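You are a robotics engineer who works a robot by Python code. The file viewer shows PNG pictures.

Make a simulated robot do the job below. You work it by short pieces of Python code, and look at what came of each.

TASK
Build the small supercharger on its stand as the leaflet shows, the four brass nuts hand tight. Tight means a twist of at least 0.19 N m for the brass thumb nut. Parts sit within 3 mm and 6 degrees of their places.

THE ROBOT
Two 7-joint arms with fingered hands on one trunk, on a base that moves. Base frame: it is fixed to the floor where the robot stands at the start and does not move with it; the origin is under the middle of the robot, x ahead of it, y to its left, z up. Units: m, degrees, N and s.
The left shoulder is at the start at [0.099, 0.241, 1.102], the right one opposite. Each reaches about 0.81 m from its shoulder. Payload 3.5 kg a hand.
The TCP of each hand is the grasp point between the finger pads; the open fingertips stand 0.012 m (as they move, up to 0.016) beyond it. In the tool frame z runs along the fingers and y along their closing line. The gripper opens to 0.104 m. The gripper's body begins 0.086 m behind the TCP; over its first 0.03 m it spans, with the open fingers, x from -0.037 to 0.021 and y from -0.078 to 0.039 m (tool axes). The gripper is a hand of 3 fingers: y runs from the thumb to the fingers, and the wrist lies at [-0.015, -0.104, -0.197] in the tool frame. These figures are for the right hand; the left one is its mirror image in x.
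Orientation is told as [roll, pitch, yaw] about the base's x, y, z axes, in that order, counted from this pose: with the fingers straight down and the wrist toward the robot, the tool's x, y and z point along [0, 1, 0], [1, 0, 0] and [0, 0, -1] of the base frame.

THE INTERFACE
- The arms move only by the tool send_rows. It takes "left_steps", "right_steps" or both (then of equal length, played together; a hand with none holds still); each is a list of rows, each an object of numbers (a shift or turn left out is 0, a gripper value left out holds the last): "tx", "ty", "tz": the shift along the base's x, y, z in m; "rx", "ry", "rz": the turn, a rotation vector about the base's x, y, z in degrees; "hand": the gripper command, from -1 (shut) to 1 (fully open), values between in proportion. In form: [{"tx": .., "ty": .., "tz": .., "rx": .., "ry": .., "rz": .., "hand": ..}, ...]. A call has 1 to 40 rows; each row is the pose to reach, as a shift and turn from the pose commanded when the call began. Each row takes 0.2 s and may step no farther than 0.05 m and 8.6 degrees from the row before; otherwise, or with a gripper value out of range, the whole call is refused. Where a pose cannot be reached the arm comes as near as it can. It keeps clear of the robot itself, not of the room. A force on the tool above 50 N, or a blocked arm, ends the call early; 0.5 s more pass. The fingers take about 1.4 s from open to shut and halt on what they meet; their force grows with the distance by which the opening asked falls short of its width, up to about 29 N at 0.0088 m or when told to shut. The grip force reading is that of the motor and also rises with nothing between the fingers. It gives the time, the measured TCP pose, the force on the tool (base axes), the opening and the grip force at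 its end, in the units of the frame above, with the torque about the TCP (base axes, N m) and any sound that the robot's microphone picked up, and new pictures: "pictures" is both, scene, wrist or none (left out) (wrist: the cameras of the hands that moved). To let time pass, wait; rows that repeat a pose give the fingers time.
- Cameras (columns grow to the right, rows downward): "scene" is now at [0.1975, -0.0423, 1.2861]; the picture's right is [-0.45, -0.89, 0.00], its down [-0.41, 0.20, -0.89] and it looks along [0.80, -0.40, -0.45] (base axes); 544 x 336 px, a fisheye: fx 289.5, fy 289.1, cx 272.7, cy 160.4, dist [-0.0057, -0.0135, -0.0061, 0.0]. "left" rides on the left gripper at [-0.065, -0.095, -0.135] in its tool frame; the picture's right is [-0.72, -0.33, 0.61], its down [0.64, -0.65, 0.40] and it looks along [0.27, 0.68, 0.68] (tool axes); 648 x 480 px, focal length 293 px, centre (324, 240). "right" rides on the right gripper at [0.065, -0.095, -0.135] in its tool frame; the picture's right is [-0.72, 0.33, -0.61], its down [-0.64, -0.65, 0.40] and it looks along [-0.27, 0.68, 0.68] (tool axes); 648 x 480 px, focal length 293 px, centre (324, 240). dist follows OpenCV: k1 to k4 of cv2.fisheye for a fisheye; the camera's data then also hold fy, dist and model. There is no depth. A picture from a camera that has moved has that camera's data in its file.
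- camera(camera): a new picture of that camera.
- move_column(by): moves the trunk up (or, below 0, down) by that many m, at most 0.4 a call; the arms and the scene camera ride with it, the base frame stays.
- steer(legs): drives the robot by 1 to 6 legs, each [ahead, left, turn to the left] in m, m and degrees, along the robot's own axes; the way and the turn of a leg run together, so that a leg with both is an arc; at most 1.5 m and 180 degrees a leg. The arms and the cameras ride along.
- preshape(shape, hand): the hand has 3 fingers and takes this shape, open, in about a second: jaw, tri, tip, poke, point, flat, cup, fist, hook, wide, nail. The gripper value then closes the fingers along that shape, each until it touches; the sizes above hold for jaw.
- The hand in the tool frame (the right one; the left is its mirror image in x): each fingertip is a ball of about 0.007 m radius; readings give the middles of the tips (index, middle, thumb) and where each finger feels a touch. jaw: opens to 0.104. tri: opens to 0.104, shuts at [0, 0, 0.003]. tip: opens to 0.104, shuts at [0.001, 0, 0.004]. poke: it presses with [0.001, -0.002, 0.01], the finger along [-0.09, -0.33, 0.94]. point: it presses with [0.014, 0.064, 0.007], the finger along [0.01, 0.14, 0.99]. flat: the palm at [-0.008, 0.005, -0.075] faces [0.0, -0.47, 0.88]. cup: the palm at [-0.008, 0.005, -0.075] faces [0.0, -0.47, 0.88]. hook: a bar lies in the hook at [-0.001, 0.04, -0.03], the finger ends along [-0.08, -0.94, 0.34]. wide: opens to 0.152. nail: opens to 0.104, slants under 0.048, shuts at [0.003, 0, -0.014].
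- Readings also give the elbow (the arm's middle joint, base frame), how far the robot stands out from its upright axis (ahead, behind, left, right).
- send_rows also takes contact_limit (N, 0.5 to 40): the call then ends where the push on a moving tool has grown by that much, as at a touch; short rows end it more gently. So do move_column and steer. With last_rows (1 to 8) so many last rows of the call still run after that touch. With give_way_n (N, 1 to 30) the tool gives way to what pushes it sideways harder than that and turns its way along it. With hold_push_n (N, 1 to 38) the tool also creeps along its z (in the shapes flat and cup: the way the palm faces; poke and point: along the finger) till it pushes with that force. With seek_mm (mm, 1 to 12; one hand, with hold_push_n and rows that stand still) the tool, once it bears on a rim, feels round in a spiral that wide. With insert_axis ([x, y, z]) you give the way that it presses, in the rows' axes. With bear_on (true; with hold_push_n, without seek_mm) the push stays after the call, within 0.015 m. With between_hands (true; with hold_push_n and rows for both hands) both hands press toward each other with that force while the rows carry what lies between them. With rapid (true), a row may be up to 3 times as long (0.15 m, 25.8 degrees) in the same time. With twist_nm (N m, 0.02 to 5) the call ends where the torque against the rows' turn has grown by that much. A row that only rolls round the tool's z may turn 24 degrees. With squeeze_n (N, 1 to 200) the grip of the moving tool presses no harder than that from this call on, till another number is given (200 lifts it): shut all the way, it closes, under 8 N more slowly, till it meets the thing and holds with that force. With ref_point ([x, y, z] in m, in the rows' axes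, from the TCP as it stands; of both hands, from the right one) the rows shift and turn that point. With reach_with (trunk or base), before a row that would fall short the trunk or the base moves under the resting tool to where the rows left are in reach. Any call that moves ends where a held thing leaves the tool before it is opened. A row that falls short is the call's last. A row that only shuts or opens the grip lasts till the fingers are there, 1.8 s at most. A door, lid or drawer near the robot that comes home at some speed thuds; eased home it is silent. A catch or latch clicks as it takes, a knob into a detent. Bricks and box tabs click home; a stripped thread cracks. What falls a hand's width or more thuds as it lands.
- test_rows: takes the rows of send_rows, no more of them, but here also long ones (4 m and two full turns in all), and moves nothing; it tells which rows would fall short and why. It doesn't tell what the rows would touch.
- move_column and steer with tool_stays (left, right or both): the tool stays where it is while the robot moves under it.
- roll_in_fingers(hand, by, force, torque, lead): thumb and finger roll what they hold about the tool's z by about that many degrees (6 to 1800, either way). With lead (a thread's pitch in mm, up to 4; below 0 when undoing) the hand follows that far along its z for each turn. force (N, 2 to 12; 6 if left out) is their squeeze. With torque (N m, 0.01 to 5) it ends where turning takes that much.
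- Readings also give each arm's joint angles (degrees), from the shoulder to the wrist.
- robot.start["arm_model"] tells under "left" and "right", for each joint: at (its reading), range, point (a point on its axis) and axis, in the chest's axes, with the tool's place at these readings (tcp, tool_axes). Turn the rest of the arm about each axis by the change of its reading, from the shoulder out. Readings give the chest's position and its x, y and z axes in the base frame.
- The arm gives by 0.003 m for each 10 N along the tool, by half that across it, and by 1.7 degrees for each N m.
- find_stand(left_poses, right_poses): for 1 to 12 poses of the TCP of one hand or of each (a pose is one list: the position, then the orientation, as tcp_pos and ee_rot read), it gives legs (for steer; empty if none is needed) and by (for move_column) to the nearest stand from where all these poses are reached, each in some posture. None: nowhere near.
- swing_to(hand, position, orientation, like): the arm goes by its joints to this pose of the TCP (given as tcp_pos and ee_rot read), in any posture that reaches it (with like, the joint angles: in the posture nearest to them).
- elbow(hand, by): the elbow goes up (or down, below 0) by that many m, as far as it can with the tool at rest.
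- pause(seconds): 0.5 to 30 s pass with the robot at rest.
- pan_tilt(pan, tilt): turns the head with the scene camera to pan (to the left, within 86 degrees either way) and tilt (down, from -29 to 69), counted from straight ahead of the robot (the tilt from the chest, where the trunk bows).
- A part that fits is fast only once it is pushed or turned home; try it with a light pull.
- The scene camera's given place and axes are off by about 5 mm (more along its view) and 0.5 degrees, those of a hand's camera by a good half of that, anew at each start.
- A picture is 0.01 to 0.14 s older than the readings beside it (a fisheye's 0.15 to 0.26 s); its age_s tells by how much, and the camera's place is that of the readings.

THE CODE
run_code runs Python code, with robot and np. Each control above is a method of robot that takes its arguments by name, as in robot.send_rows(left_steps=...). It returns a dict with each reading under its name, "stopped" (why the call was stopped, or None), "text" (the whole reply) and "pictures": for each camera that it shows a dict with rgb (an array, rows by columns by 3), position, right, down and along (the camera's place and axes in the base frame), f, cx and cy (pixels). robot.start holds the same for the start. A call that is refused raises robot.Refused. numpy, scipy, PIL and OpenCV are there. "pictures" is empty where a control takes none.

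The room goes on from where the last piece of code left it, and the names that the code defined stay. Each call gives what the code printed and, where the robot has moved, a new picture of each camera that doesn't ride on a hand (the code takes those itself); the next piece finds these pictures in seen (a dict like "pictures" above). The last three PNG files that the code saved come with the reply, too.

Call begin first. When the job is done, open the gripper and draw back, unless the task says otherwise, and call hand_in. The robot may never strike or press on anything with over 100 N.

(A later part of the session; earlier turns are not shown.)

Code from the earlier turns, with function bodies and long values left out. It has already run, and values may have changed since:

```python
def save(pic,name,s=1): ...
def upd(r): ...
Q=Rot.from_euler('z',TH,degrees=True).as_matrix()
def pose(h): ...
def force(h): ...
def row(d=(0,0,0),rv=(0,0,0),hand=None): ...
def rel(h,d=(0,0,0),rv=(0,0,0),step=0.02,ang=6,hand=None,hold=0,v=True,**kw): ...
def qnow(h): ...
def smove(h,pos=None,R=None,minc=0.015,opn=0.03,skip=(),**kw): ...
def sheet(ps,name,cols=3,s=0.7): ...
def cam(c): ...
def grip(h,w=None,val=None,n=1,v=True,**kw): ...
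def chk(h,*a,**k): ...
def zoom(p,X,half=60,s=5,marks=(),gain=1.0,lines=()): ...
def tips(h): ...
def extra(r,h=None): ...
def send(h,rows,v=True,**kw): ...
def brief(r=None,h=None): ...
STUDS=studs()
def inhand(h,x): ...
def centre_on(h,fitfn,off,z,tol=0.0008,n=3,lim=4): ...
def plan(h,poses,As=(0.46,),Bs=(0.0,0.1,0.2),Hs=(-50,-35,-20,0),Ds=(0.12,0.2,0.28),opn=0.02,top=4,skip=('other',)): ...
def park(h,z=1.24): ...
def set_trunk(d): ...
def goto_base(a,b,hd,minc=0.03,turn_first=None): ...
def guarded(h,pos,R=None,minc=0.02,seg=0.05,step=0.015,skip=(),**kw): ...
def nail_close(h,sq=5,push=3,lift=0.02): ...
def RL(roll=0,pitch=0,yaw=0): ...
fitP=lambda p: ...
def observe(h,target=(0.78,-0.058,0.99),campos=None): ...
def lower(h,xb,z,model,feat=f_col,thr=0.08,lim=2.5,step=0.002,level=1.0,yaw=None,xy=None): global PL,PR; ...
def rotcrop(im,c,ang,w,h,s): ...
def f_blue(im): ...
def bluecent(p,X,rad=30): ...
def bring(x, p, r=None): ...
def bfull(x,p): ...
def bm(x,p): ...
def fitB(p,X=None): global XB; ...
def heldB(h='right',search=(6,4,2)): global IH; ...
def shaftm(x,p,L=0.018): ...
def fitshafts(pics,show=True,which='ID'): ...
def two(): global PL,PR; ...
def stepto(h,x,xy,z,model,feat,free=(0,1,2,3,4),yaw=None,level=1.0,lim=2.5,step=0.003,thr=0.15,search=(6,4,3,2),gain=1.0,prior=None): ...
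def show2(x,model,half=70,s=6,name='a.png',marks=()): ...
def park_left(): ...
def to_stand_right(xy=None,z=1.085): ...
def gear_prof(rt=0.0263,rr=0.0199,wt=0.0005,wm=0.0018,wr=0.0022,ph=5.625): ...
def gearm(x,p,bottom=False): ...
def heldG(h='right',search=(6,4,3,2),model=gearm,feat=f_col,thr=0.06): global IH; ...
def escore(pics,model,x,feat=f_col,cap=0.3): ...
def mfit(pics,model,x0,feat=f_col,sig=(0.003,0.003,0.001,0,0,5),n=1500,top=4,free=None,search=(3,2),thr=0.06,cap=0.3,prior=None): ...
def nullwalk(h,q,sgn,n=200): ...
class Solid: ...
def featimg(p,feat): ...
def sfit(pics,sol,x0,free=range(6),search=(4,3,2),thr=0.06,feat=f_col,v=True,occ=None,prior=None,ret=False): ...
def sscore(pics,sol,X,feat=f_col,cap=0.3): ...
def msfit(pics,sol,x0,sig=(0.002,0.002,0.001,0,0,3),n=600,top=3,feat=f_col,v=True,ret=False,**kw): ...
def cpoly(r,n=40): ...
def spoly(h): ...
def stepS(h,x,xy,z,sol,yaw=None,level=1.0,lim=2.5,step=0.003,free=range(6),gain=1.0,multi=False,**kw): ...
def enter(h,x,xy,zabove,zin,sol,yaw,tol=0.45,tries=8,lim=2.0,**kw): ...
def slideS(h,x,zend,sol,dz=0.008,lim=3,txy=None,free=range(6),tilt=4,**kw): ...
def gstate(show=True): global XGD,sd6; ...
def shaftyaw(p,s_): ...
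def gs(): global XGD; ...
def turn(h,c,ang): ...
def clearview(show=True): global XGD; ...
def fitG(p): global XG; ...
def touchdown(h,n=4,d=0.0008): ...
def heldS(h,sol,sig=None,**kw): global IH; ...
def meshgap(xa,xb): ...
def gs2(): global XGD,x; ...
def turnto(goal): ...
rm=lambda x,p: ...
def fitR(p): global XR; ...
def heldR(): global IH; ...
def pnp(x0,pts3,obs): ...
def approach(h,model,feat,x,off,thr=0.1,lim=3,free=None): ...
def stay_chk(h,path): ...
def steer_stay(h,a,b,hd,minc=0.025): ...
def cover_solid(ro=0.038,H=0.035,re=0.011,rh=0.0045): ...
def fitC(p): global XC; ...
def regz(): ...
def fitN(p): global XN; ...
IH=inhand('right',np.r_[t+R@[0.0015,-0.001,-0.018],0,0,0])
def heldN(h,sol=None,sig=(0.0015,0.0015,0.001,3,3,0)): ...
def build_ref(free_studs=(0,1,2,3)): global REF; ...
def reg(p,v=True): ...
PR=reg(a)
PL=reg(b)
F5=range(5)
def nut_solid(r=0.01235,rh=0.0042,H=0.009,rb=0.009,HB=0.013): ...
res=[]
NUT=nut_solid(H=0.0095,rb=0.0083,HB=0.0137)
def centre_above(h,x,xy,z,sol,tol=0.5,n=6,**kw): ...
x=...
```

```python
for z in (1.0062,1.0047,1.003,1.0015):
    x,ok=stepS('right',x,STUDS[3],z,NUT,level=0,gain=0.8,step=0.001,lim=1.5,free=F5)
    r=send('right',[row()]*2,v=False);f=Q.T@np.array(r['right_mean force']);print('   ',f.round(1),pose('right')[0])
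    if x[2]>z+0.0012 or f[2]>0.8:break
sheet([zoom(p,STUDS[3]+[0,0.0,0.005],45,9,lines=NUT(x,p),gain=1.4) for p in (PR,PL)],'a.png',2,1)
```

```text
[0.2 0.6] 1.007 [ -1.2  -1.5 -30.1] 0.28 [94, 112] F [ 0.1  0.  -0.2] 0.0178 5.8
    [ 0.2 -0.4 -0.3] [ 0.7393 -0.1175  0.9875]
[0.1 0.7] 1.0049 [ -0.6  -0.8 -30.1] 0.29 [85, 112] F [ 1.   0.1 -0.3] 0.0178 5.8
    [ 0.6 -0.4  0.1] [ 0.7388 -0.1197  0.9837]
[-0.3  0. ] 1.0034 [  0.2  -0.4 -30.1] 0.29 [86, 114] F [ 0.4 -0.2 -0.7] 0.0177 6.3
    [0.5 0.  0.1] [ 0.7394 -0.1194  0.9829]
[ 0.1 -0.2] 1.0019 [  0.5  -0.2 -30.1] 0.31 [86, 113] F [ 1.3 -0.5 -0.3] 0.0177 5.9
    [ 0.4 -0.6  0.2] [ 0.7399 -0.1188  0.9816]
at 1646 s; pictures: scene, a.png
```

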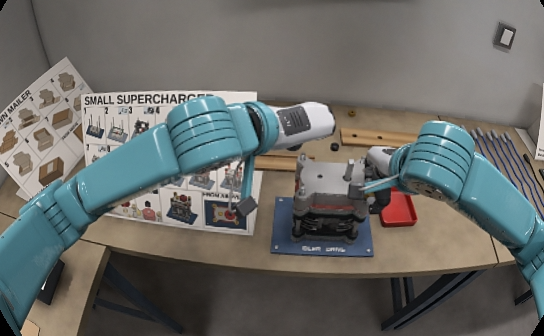

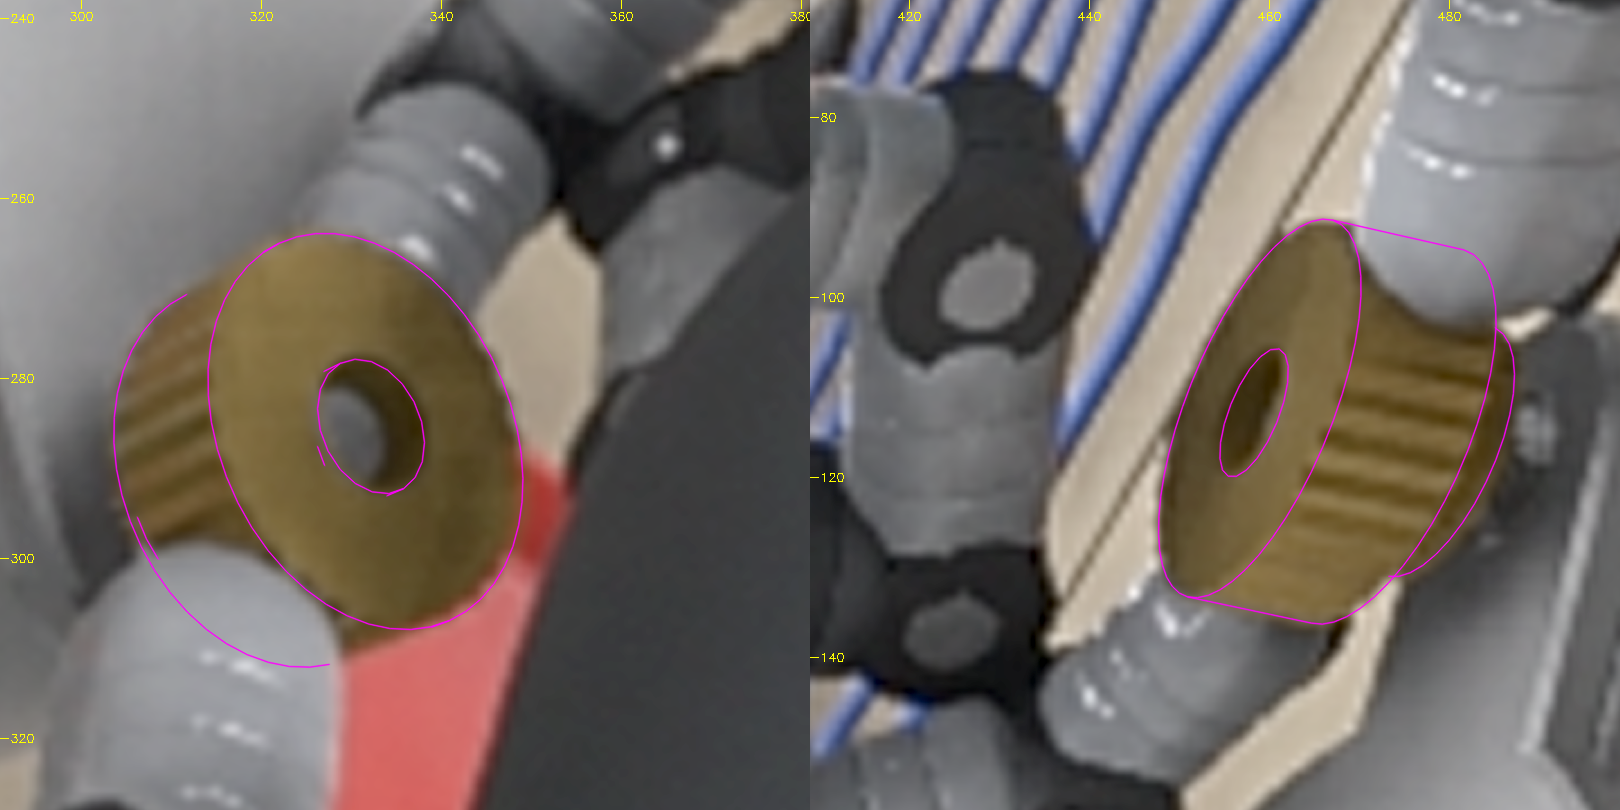

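```python
def sink(h,x,xy,zs,sol=None,fz=0.9):
    for z in zs:
        x,ok=stepS(h,x,xy,z,sol or NUT,level=0,gain=0.6,step=0.001,lim=1.5,free=F5)
        r=send(h,[row()]*2,v=False);f=Q.T@np.array(r[h+'_mean force']);print('   ',f.round(1),pose(h)[0])
        if x[2]>z+0.0012 or f[2]>fz:break
    return x
x=sink('right',x,STUDS[3],(1.0005,0.9992,0.998,0.9968,0.9955))
sheet([zoom(p,STUDS[3]+[0,0.0,0.0],45,9,lines=NUT(x,p),gain=1.4) for p in (PR,PL)],'a.png',2,1)
```

```text
r [ 0.7399 -0.1187  0.9813] [ 0.  -0.3 -0.1] F [ 0.5 -0.8  0.9] M [ 0.    0.02 -0.01] w 0.0176 gf 6.0 q [  59   36  -57  126   32 -101   66] STOP stopped in row 2 (right hand): the force on the tool changed by as much as was asked; the commanded pose now lies on the row's line, as far along as the tool got
   > right_touch: [[0.0033, 0.0109, -0.0142], -, [0.0027, -0.0114, -0.0147]] | right joints allow a turn about the tool's z of: [70.0, -210.0] | stops so far: 1 | stopped in row 2 (right hand): the force on the tool changed by as much as was asked; the commanded pose now lies on the row's line, as far along as the tool got
[-0.  -0.2] 1.002 [  0.9   0.2 -33.4] 0.32 [98, 113] F [ 0.5 -0.8  0.9] 0.0176 6.0
    [ 0.3 -1.   0.6] [ 0.7399 -0.1187  0.9813]
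at 1648 s; pictures: scene, a.png
```

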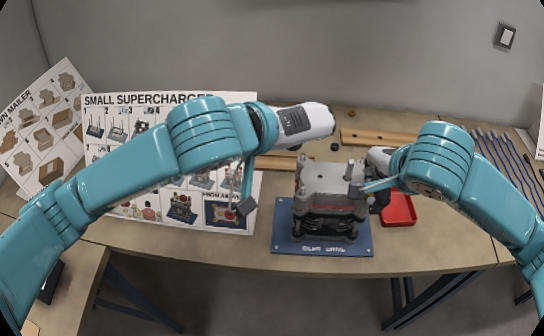

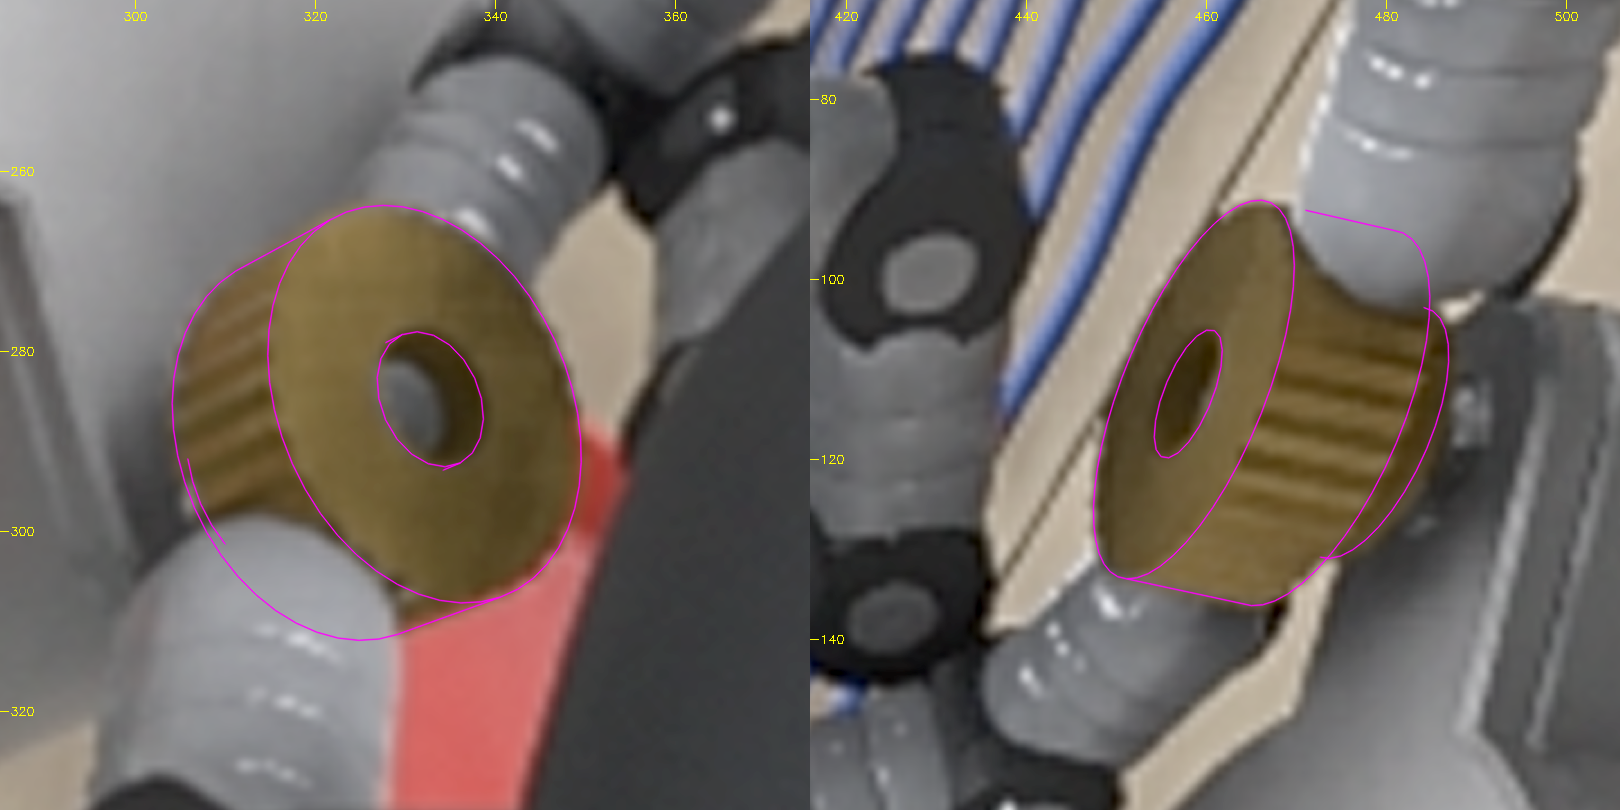

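```python
def roll(h,by,**kw):
    r=upd(robot.roll_in_fingers(hand=h,by=by,**kw));brief(r,h);extra(r,h);return r
r=roll('right',360,lead=1.25,torque=0.1)
print(r['text'][-900:])
x=msfit(two(),NUT,x,sig=(0.0005,0.0005,0.001,0,0,0),free=F5)
sheet([zoom(p,STUDS[3]+[0,0.0,0.0],60,7,lines=NUT(x,p),gain=1.4) for p in (PR,PL)],'a.png',2,1)
```

```text
r [ 0.7388 -0.1191  0.9808] [ 0.  -0.3 -0.1] F [ 0.2 -0.8 -1.1] M [ 0.01  0.   -0.01] w 0.025 gf 0.1 q [  58   36  -57  126   32 -101   66] 
   > stops so far: 1 | fingers rolled: 359.0 | strokes: 12
0.0106, 0.009, 0.004], [0.0001, -0.0099, 0.003]]
left_joint angles: [61.6, 25.7, -60.4, 118.8, 25.0, -59.0, 2.2]
left_elbow: [0.6649, 0.1771, 1.0727]
right_tcp_pos: [0.67, -0.3334, 0.9808]
right_ee_rot: [0.0, -0.3, -17.4]
right_wrist_force: [0.0, -0.8, -1.1]
right_moment: [0.01, 0.0, -0.01]
right_width: 0.025
right_finger_force: 0.1
right_shape: nail
right_fingertips: [[0.0078, 0.0202, -0.0144], [-0.0083, -0.003, -0.0517], [-0.0013, -0.0203, -0.0153]]
right_joint angles: [58.5, 35.7, -57.4, 126.3, 32.1, -100.9, 65.7]
right_elbow: [0.4097, -0.527, 1.0762]
trunk travel left (down, up): [-0.32, 0.434]
robot x, y, heading: [0.2694, -0.063, -17.8]
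stands out: [0.546, 0.24, 0.418, 0.469]
chest position: [0.3103, -0.0772, 1.2252]
chest axes: [[0.9457, -0.3052, -0.112], [0.3071, 0.9517, 0.0], [0.1066, -0.0344, 0.9937]]
head pan, tilt: [5.1, 45.0]
stops so far: 1
fingers rolled: 359.0
strokes: 12
msfit [  0.7383  -0.1148   1.0008   0.0499   1.3549 -33.3914] score 0.265 0.31 [100, 121]
at 1672 s; pictures: scene, a.png
```

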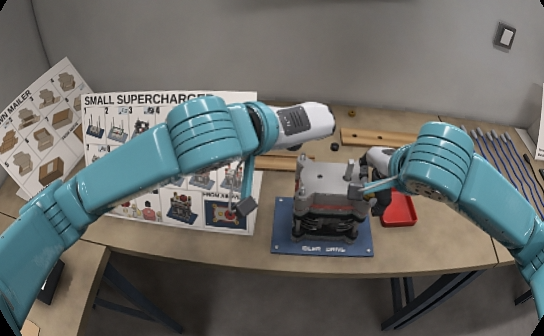

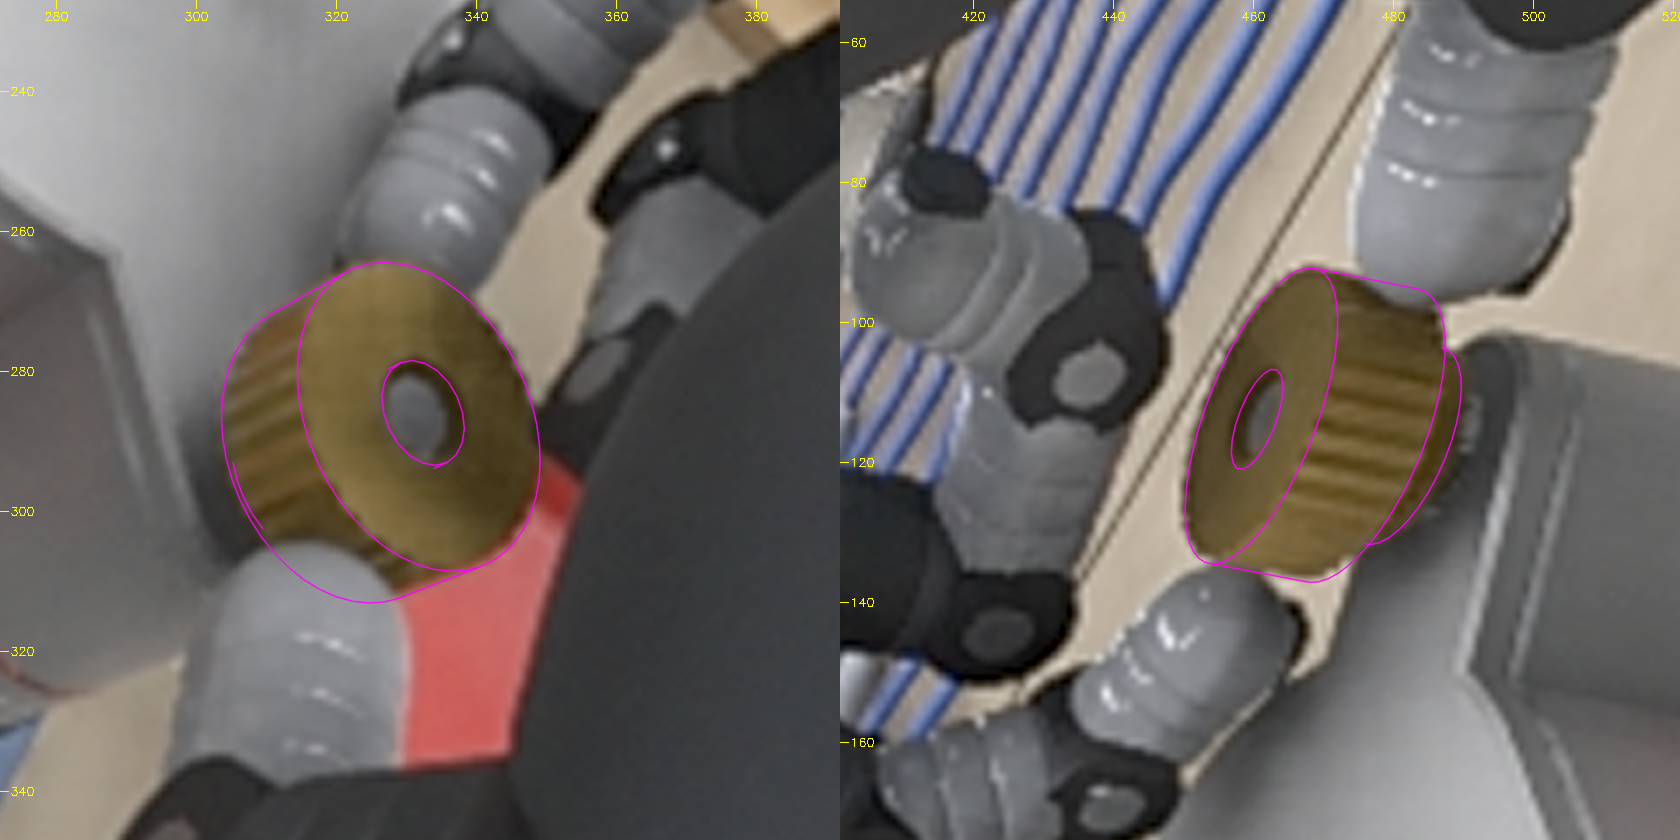

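```python
r=rel('right',(0,0,0.001),hold=1,v=False)
for i in range(3):
    r=roll('right',720,lead=1.25,torque=0.1)
    x=msfit(two(),NUT,x-[0,0,0.002,0,0,0],sig=(0.0005,0.0005,0.001,0,0,0),free=F5)
    if r['stopped'] or r['fingers rolled']<650:break
print({k:v for k,v in r.items() if k not in('text','pictures') and not k.startswith(('left_','right_'))})
sheet([zoom(p,STUDS[3]+[0,0.0,-0.005],60,7,lines=NUT(x,p),gain=1.4) for p in (PR,PL)],'a.png',2,1)
```

```text
r [ 0.7398 -0.1181  0.978 ] [ 0.  -0.3 -0.1] F [1.2 0.2 0.2] M [-0.02  0.02 -0.02] w 0.0253 gf 0.1 q [  58   36  -58  126   32 -101   66] 
   > right_mean force: [-0.27, -0.21, -0.02] | stops so far: 1 | fingers rolled: 719.0 | strokes: 22
msfit [  0.7389  -0.1157   0.9974   0.1223   0.1678 -33.3914] score 0.274 0.3 [100, 119]
r [ 0.73   -0.1232  0.9841] [ 13.2  -5.  -31.7] F [ 0.7 -0.3 -0.2] M [ 0.   -0.01 -0.03] w 0.0693 gf 9.4 q [  99   36 -109  131   41  -94  135] STOP the grip shut on nothing
   > right_mean force: [-0.01, -0.08, -0.09] | stops so far: 1 | fingers rolled: 31.0 | strokes: 1
msfit [  0.7391  -0.1154   0.9972  -0.0398  -0.773  -33.3914] score 0.291 0.31 [107, 120]
{'stopped': 'the grip shut on nothing', 'time': 1765.1, 'trunk travel left (down, up)': [-0.323, 0.431], 'robot x, y, heading': [0.2694, -0.063, -17.8], 'stands out': [0.546, 0.24, 0.419, 0.464], 'chest position': [0.3086, -0.0766, 1.2316], 'chest axes': [[0.9462, -0.3053, -0.1071], [0.3071, 0.9517, 0.0], [0.1019, -0.0329, 0.9942]], 'head pan, tilt': [5.1, 45.0], 'stops so far': 1, 'fingers rolled': 31.0, 'strokes': 1}
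at 1766 s; pictures: scene, a.png
```

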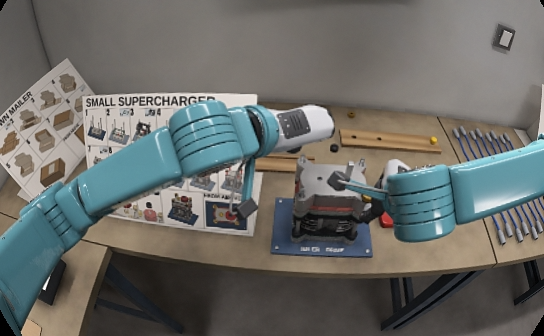

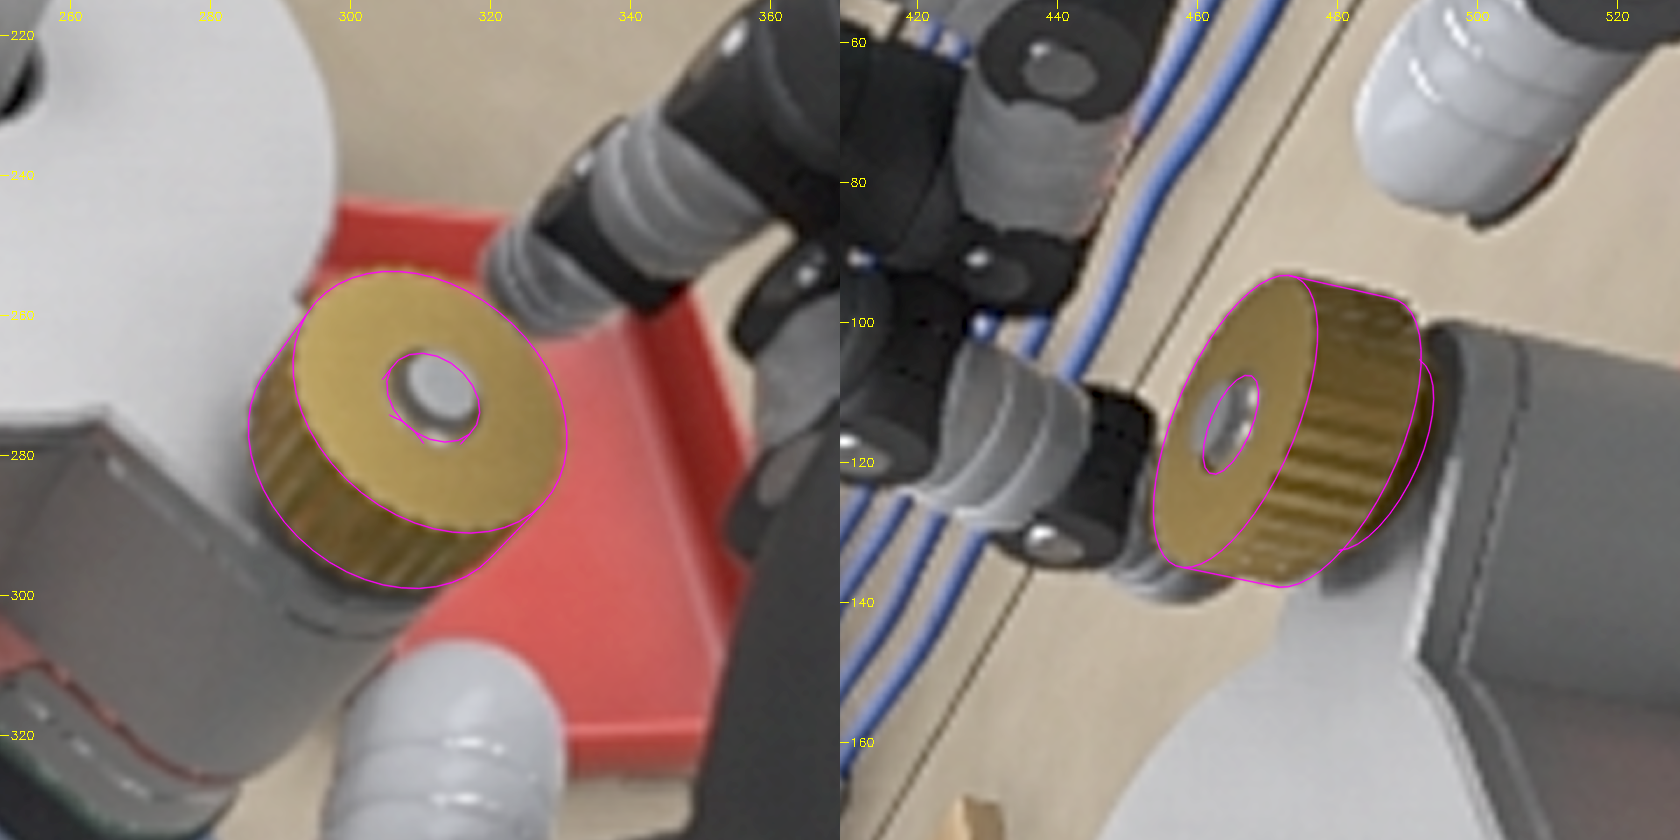

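```python
print(r['text'])
r=send('right',[row()]*2);print(tips('right'),r['right_shape'])
sheet(two(),'a.png',2,1.3)
```

```text
time: 1765.1
left_tcp_pos: [0.7619, -0.2428, 1.0633]
left_ee_rot: [38.3, -21.1, -91.9]
left_wrist_force: [-0.7, 0.5, -0.8]
left_mean force: [-0.05, 0.05, -0.05]
left_moment: [-0.02, 0.01, -0.02]
left_width: 0.0049
left_finger_force: 0.1
left_shape: jaw
left_fingertips: [[-0.0064, 0.0096, 0.0037], [0.0106, 0.009, 0.004], [0.0001, -0.0099, 0.003]]
left_joint angles: [60.6, 25.9, -60.8, 118.2, 24.3, -57.9, 2.1]
left_elbow: [0.6627, 0.1766, 1.0775]
right_tcp_pos: [0.6603, -0.3347, 0.9841]
right_ee_rot: [13.2, -5.0, -49.0]
right_wrist_force: [0.6, -0.5, -0.2]
right_mean force: [-0.01, -0.08, -0.09]
right_moment: [0.0, -0.01, -0.03]
right_width: 0.0693
right_finger_force: 9.4
right_shape: nail
right_fingertips: [[-0.0002, 0.041, 0.0071], [-0.0084, -0.0022, -0.0582], [0.0009, -0.0211, -0.0163]]
right_joint angles: [99.4, 36.0, -108.9, 131.2, 40.6, -93.9, 134.8]
right_elbow: [0.4537, -0.5393, 1.2369]
trunk travel left (down, up): [-0.323, 0.431]
robot x, y, heading: [0.2694, -0.063, -17.8]
stands out: [0.546, 0.24, 0.419, 0.464]
chest position: [0.3086, -0.0766, 1.2316]
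chest axes: [[0.9462, -0.3053, -0.1071], [0.3071, 0.9517, 0.0], [0.1019, -0.0329, 0.9942]]
head pan, tilt: [5.1, 45.0]
stops so far: 1
fingers rolled: 31.0
strokes: 1
stopped: the grip shut on nothing
r [ 0.73   -0.1232  0.9841] [ 13.2  -5.  -31.7] F [ 0.3 -1.1  0.5] M [0.02 0.01 0.02] w 0.0695 gf 5.6 q [  99   36 -109  131   41  -94  135] 
   > right_mean force: [-0.47, 0.24, -0.02] | right joints allow a turn about the tool's z of: [50.0, -90.0] | stops so far: 1
[[ 0.7666 -0.1421  0.981 ]
 [ 0.7128 -0.1378  1.0384]
 [ 0.7067 -0.112   0.9977]] nail
at 1769 s; pictures: scene, a.png
```

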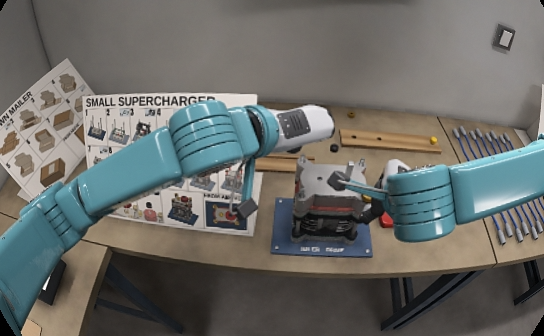

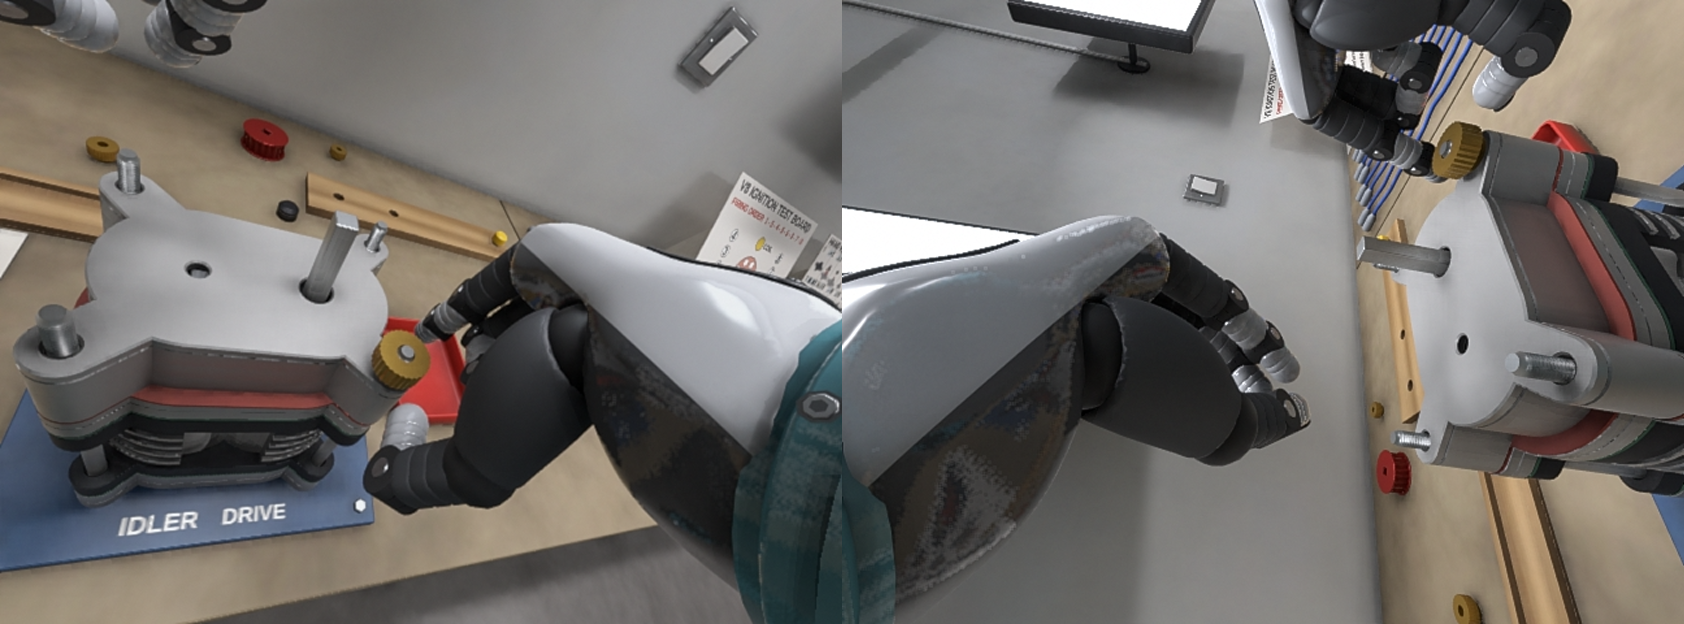

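```python
r=rel('right',(-0.004,-0.012,0.05),step=0.008,hold=1,contact_limit=5)
guarded('right',(0.76,-0.16,1.06),RL(0,0,0))
r=upd(robot.preshape(shape='jaw',hand='right'));r=grip('right',0.04,n=2)
two();x=msfit([PR,PL],NUT,x,sig=(0.0005,0.0005,0.001,0,0,0),free=F5)
sheet([zoom(p,STUDS[3]+[0,0.0,-0.01],45,9,gain=1.4) for p in (PR,PL)],'a.png',2,1)
```

```text
r [ 0.7233 -0.1357  1.0342] [ 13.2  -5.  -31.7] F [ 0.5  0.5 -0.3] M [-0.   -0.03  0.03] w 0.0695 gf 6.9 q [ 105   40 -103  135   48  -96  131] 
   > right joints allow a turn about the tool's z of: [50.0, -80.0] | stops so far: 1
r [ 0.7615 -0.1604  1.0597] [ 0.2  0.4 -0.1] F [ 1.3  0.1 -0.6] M [ 0.03  0.02 -0.01] w 0.0695 gf 5.7 q [ 112   48 -103  123   62  -74   80] 
   clear [(0.06, 'studs', 'thumb'), (0.073, 'shaft', 'fing')]
w 0.0396 gf 0.1 tips [[0.0061, 0.0262, 0.0042], [-0.0117, 0.0276, 0.0038], [0.0002, -0.0281, 0.0023]] {}
msfit [  0.7389  -0.1154   0.9972   0.4574  -0.9924 -33.3914] score 0.285 0.29 [106, 120]
at 1779 s; pictures: scene, a.png
```

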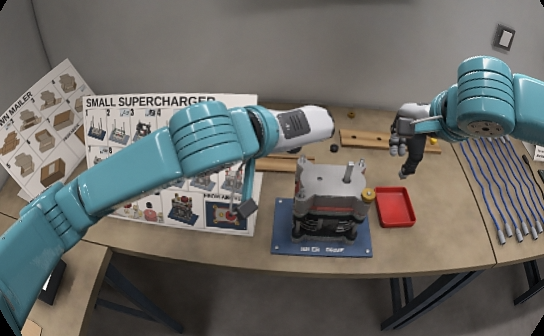

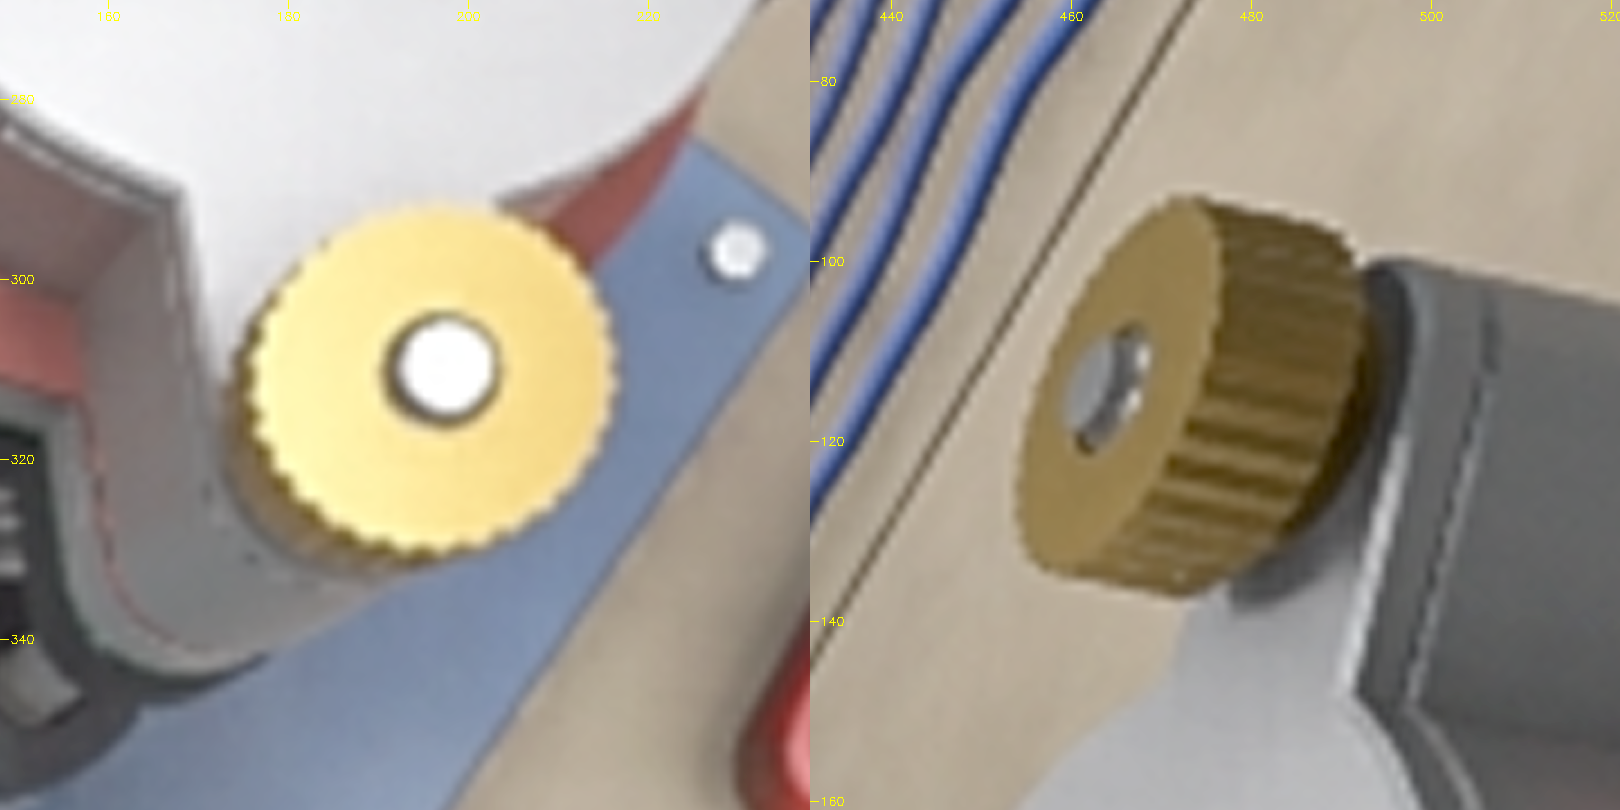

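```python
def park_obs(h):
    t,R=pose(h);s=1 if h=='left' else -1
    smove(h,t+[-0.05,0.02*s,max(0.03,1.14-t[2])],R,minc=0.01,v=False,opn=0.01);park(h)
park_obs('left')
r=upd(robot.elbow(hand='right',by=-0.08));print(qnow('right'))
r=upd(robot.preshape(shape='nail',hand='right'));r=grip('right',0.036,n=2)
guarded('right',(0.82,-0.28,1.06),RL(0,0,10))
for yaw in (45,60):
    o=plan('right',[((1.20,-0.175,0.813),RL(0,0,yaw)),((1.17,-0.19,0.90),RL(0,0,yaw)),((1.0,-0.25,0.98),RL(0,0,20))],As=(0.45,),Bs=(-0.1,0.0),Hs=(15,25,35),Ds=(0.04,0.1),opn=0.02,top=3)
```

```text
[ 89.8  48.4 -76.5 123.4  56.2 -88.3  71.7]
w 0.0361 gf 0.1 tips [[0.0027, 0.0249, -0.0146], [-0.0092, -0.0043, -0.0473], [0.0015, -0.0253, -0.0141]] {}
r [ 0.8231 -0.2797  1.0604] [ 0.   0.  10.2] F [1.  0.2 0. ] M [ 0.01 -0.01 -0.02] w 0.0355 gf 0.0 q [ 87  62 -72 105  68 -69  34] 
   clear [(0.155, 'studs', 'fing'), (0.19, 'shaft', 'thumb')]
(30.0, (0.45, 0.0, 15, 0.04), (0.02, 'wall', 'palm'), 21) [[76, 38, -61, 44, 89, -53, -37], [80, 51, -62, 66, 87, -60, -22], [78, 89, -60, 123, 75, -65, 33]]
(np.float64(29.1), (0.45, 0.0, 25, 0.1), (0.02, 'wall', 'palm'), 18) [[57, 45, -42, 41, 85, -51, -44], [54, 60, -41, 68, 83, -57, -26], [36, 112, -48, 126, 69, -34, 44]]
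(np.float64(28.9), (0.45, -0.1, 15, 0.04), (0.02, 'wall', 'palm'), 18) [[73, 26, -49, 44, 69, -55, -26], [75, 37, -49, 67, 68, -67, -11], [66, 65, -42, 126, 61, -86, 45]]
(np.float64(29.7), (0.45, 0.0, 25, 0.04), (0.022, 'wall', 'palm'), 15) [[90, 56, -103, 47, 136, -48, -64], [106, 68, -108, 67, 124, -52, -49], [125, 108, -101, 129, 75, -71, 27]]
(np.float64(29.4), (0.45, 0.0, 35, 0.1), (0.022, 'wall', 'palm'), 15) [[55, 61, -57, 41, 118, -52, -68], [55, 79, -58, 67, 116, -51, -52], [40, 129, -67, 129, 66, -18, 50]]
(np.float64(28.5), (0.45, 0.0, 35, 0.04), (0.022, 'wall', 'palm'), 13) [[96, 74, -114, 58, 142, -43, -67], [115, 87, -115, 75, 120, -53, -48], [119, 127, -91, 131, 79, -73, 19]]
at 1791 s; pictures: scene
```

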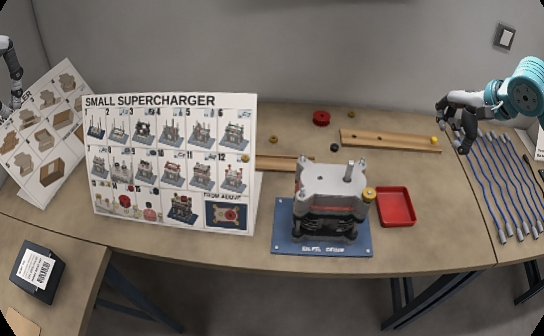

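```python
guarded('right',(0.92,-0.29,1.02),RL(0,0,20))
goto_base(0.45,-0.05,0);set_trunk(0.05);goto_base(0.45,-0.05,18)
guarded('right',(1.17,-0.21,0.90),RL(0,0,50))
N1=cam('right')
def findnut(p,xy,z=0.834,sig=0.006): return msfit([p],NUT,np.r_[xy[:2],z,0,0,0],sig=(sig,sig,0,0,0,0),n=1500,free=[0,1])
XN=findnut(N1,(1.20,-0.175))
sheet([N1,zoom(N1,XN[:3],48,5,lines=NUT(XN,N1))],'a.png',2,1.2)
```

```text
r [ 0.9198 -0.2927  1.0173] [-0.1  0.2 20.2] F [-0.2  0.2  0.4] M [ 0.01  0.   -0.01] w 0.0355 gf 0.1 q [ 86  46 -74  70  78 -59   2] 
   clear [(0.186, 'studs', 'cam'), (0.194, 'monitor', 'palm')]
base [ 0.4499 -0.0486 -0.4   ] (0.078, 'monitor', 'fore', 'right')
trunk 0.05 None
base [ 0.4486 -0.0482 17.9   ] (0.062, 'wall', 'palm', 'right')
r [ 1.1714 -0.2082  0.9002] [-0.   0.1 50.1] F [ 0.2  1.2 -0.2] M [ 0.04 -0.02 -0.01] w 0.0355 gf 0.1 q [ 67  46 -39  66  75 -69 -27] 
   clear [(0.049, 'wall', 'palm'), (0.132, 'monitor', 'fore')]
msfit [ 1.2064 -0.1732  0.834   0.      0.      0.    ] score 0.297 0.14 [104]
at 1802 s; pictures: scene, a.png
```

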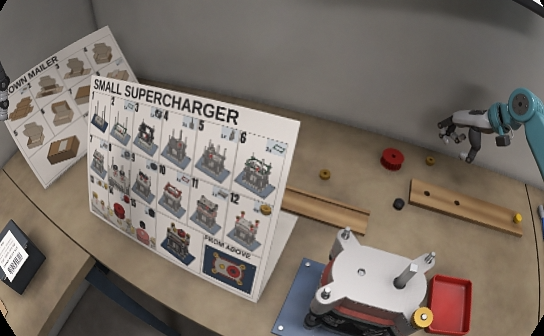

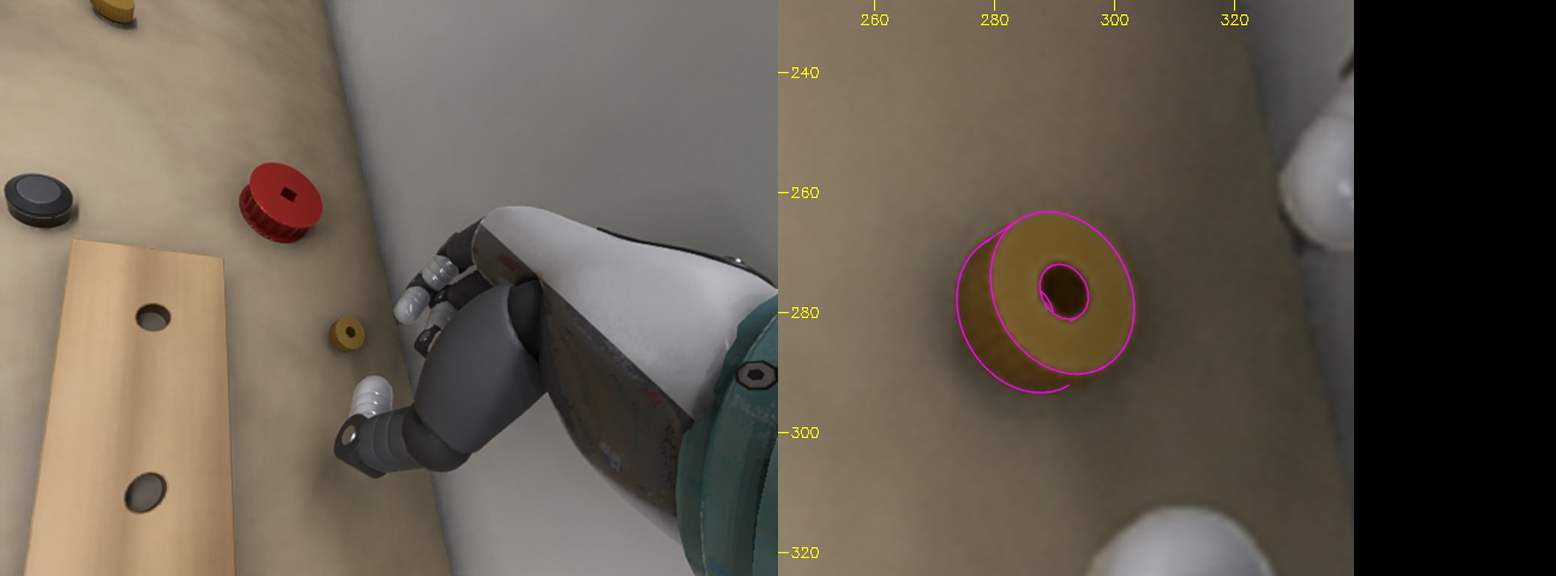

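```python
def picknut(h,yaw,roll_=0,sol=None,top=0.0195,minc=0.012):
    global IH,XN
    sol=sol or NUT;s=1 if h=='right' else -1;Rg=RL(roll_,0,yaw);off=(0.002*s,-0.001,-0.014)
    def fit(p):
        global XN
        XN=sfit([p],sol,XN,free=[0,1],search=(6,4,3,2),v=False);return XN
    guarded(h,np.r_[XN[:2]-(Rg@off)[:2],0.85],Rg,minc=minc)
    p=centre_on(h,fit,off,0.83,n=2);p=centre_on(h,fit,off,0.817,n=2,tol=0.001)
    r=nail_close(h,sq=6)
    t,R=pose(h);IH=inhand(h,np.r_[t+R@[0.002*s,-0.001,-top],0,0,XN[5]])
    p,x=heldN(h,sol);save(zoom(p,x[:3],60,6,lines=sol(x,p)),'b.png');return x
print(chk('right',(1.206,-0.175,0.813),RL(-2,0,68),0.02))
x=picknut('right',68,-2)
```

```text
((0.024, 'wall', 'palm'), 0.0034, array([ 81.,  23., -40.,  11.,  81., -65., -77.]))
r [ 1.2072 -0.1744  0.8516] [-2.  -0.1 68. ] F [-0.2 -0.2  0. ] M [-0.01  0.03 -0.01] w 0.0355 gf 0.1 q [ 84  23 -39  13  79 -69 -74] 
   clear [(0.018, 'wall', 'palm'), (0.093, 'table', 'palm')]
  d [  0.    0.6 -21.6]
   > right hand out of reach, approached as far as the arm can: row 3 (row 3: the arm is stretched; short by 0.005 m and 0.0 degrees) | right joints allow a turn about the tool's z of: [0.0, 0.0] | stops so far: 1
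  d [ -1.2  -2.5 -14. ]
   > right hand out of reach, approached as far as the arm can: row 3 (row 3: the arm is stretched; short by 0.006 m and 0.0 degrees) | right joints allow a turn about the tool's z of: [130.0, 0.0] | stops so far: 1
  d [  4.3   0.2 -17.5]
   > right hand out of reach, approached as far as the arm can: row 2 (row 2: the arm is stretched; short by 0.006 m and 0.0 degrees) | right joints allow a turn about the tool's z of: [130.0, 0.0] | stops so far: 1
  d [  4.1   1.  -14.2]
   > right hand out of reach, approached as far as the arm can: row 2 (row 2: the arm is stretched; short by 0.006 m and 0.0 degrees) | right joints allow a turn about the tool's z of: [0.0, 0.0] | stops so far: 1
   > right_mean force: [-0.43, -0.19, -0.13] | right hand out of reach, approached as far as the arm can: row 4 (row 4: the arm is stretched; short by 0.0 m and 0.0 degrees) | right joints allow a turn about the tool's z of: [0.0, 0.0] | stops so far: 1
   > right_mean force: [-0.05, 0.04, -0.01] | right hand out of reach, approached as far as the arm can: row 5 (row 5: the arm is stretched; short by 0.0 m and 0.0 degrees) | right joints allow a turn about the tool's z of: [0.0, 0.0] | stops so far: 1
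r [ 1.2004 -0.1728  0.8127] [-2.2 -0.2 67.9] F [ 0.4 -0.2  3.8] M [ 0.09 -0.    0.02] w 0.0369 gf 0.2 q [ 80  22 -37  11  79 -66 -77] 
   [[0.0053, 0.0213, -0.0068], None, None]
r [ 1.1999 -0.1726  0.8124] [-2.1 -0.2 67.9] F [0.1 1.7 3.3] M [0.08 0.   0.02] w 0.0153 gf 5.4 q [ 80  22 -37  11  79 -66 -77] 
   [[0.0035, 0.0135, -0.0112], None, [0.0014, -0.0115, -0.0147]]
r [ 1.2012 -0.1728  0.8334] [-2.1  0.  67.9] F [ 0.2  0.7 -0.1] M [ 0.    0.   -0.01] w 0.0143 gf 2.4 q [ 77  27 -37  26  78 -69 -68] 
   [[0.0008, 0.0091, -0.0127], None, [0.0003, -0.0109, -0.0149]]
held [-0.0003  0.0035 -0.0182] [-6.  -1.5  0. ] 0.44 [85] 0.0143 2.4 [[0.0008, 0.0091, -0.0127], None, [0.0003, -0.0109, -0.0149]]
at 1815 s; pictures: scene, b.png
```

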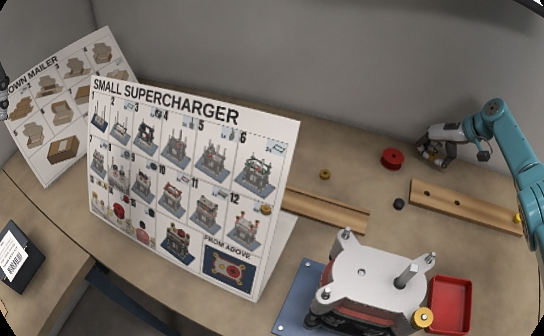

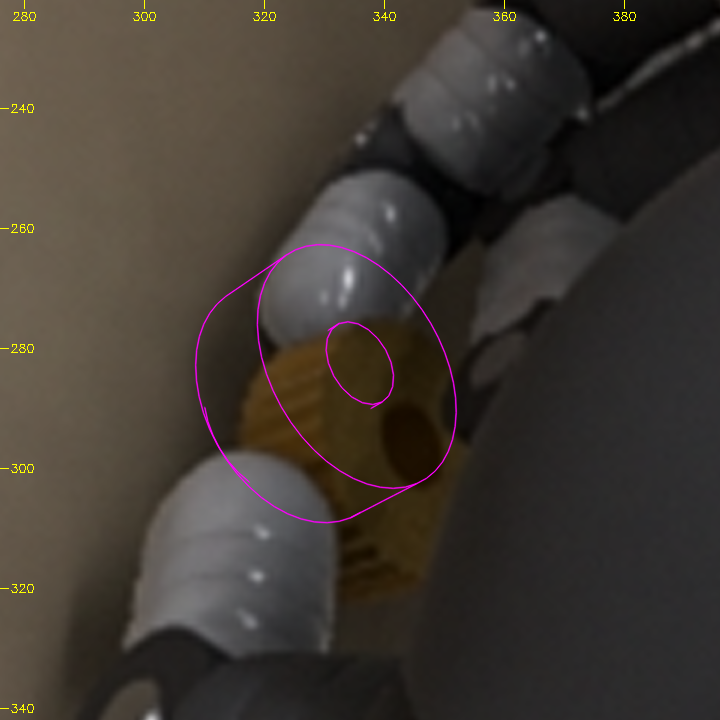

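```python
r=rel('right',(-0.006,0,-0.0195),step=0.005,hold=1,contact_limit=2.5)
r=grip('right',0.036,n=2)
r=rel('right',(-0.005,0,0.04),step=0.008,hold=1,v=False)
steer_stay('right',0.455,-0.04,32)
N1=cam('right');XN=findnut(N1,(1.202,-0.175))
sheet([N1,zoom(N1,XN[:3],48,5,lines=NUT(XN,N1))],'a.png',2,1.2)
```

```text
r [ 1.1944 -0.1714  0.8133] [-2.  -0.2 68. ] F [-0.2  0.   1.6] M [ 0.05 -0.03 -0.01] w 0.0144 gf 2.6 q [ 74  28 -37  28  78 -67 -68] 
   > right_touch: [[0.0023, 0.0087, -0.0118], -, [-0.0003, -0.0113, -0.015]] | right joints allow a turn about the tool's z of: [130.0, 0.0] | stops so far: 1
w 0.0399 gf 5.9 tips [[0.0015, 0.0252, -0.0144], [-0.0084, -0.004, -0.0489], [0.0012, -0.0221, -0.0163]] {'right_touch': [[0.0054, 0.0224, -0.0072], None, None]}
((0.038, 'wall', 'palm', 'right'), np.float64(0.0001), array([ 47.,  60., -24.,  67.,  88., -68., -50.]))
None [ 0.4558 -0.0552 32.4   ] [ 48.9  57.8 -23.7  64.8  85.3 -69.  -50.2]
None [ 0.4473 -0.0366 32.2   ] [ 48.   58.9 -22.6  63.7  86.7 -69.4 -52.4]
msfit [ 1.1984 -0.1761  0.834   0.      0.      0.    ] score 0.173 0.29 [85]
at 1823 s; pictures: scene, a.png
```

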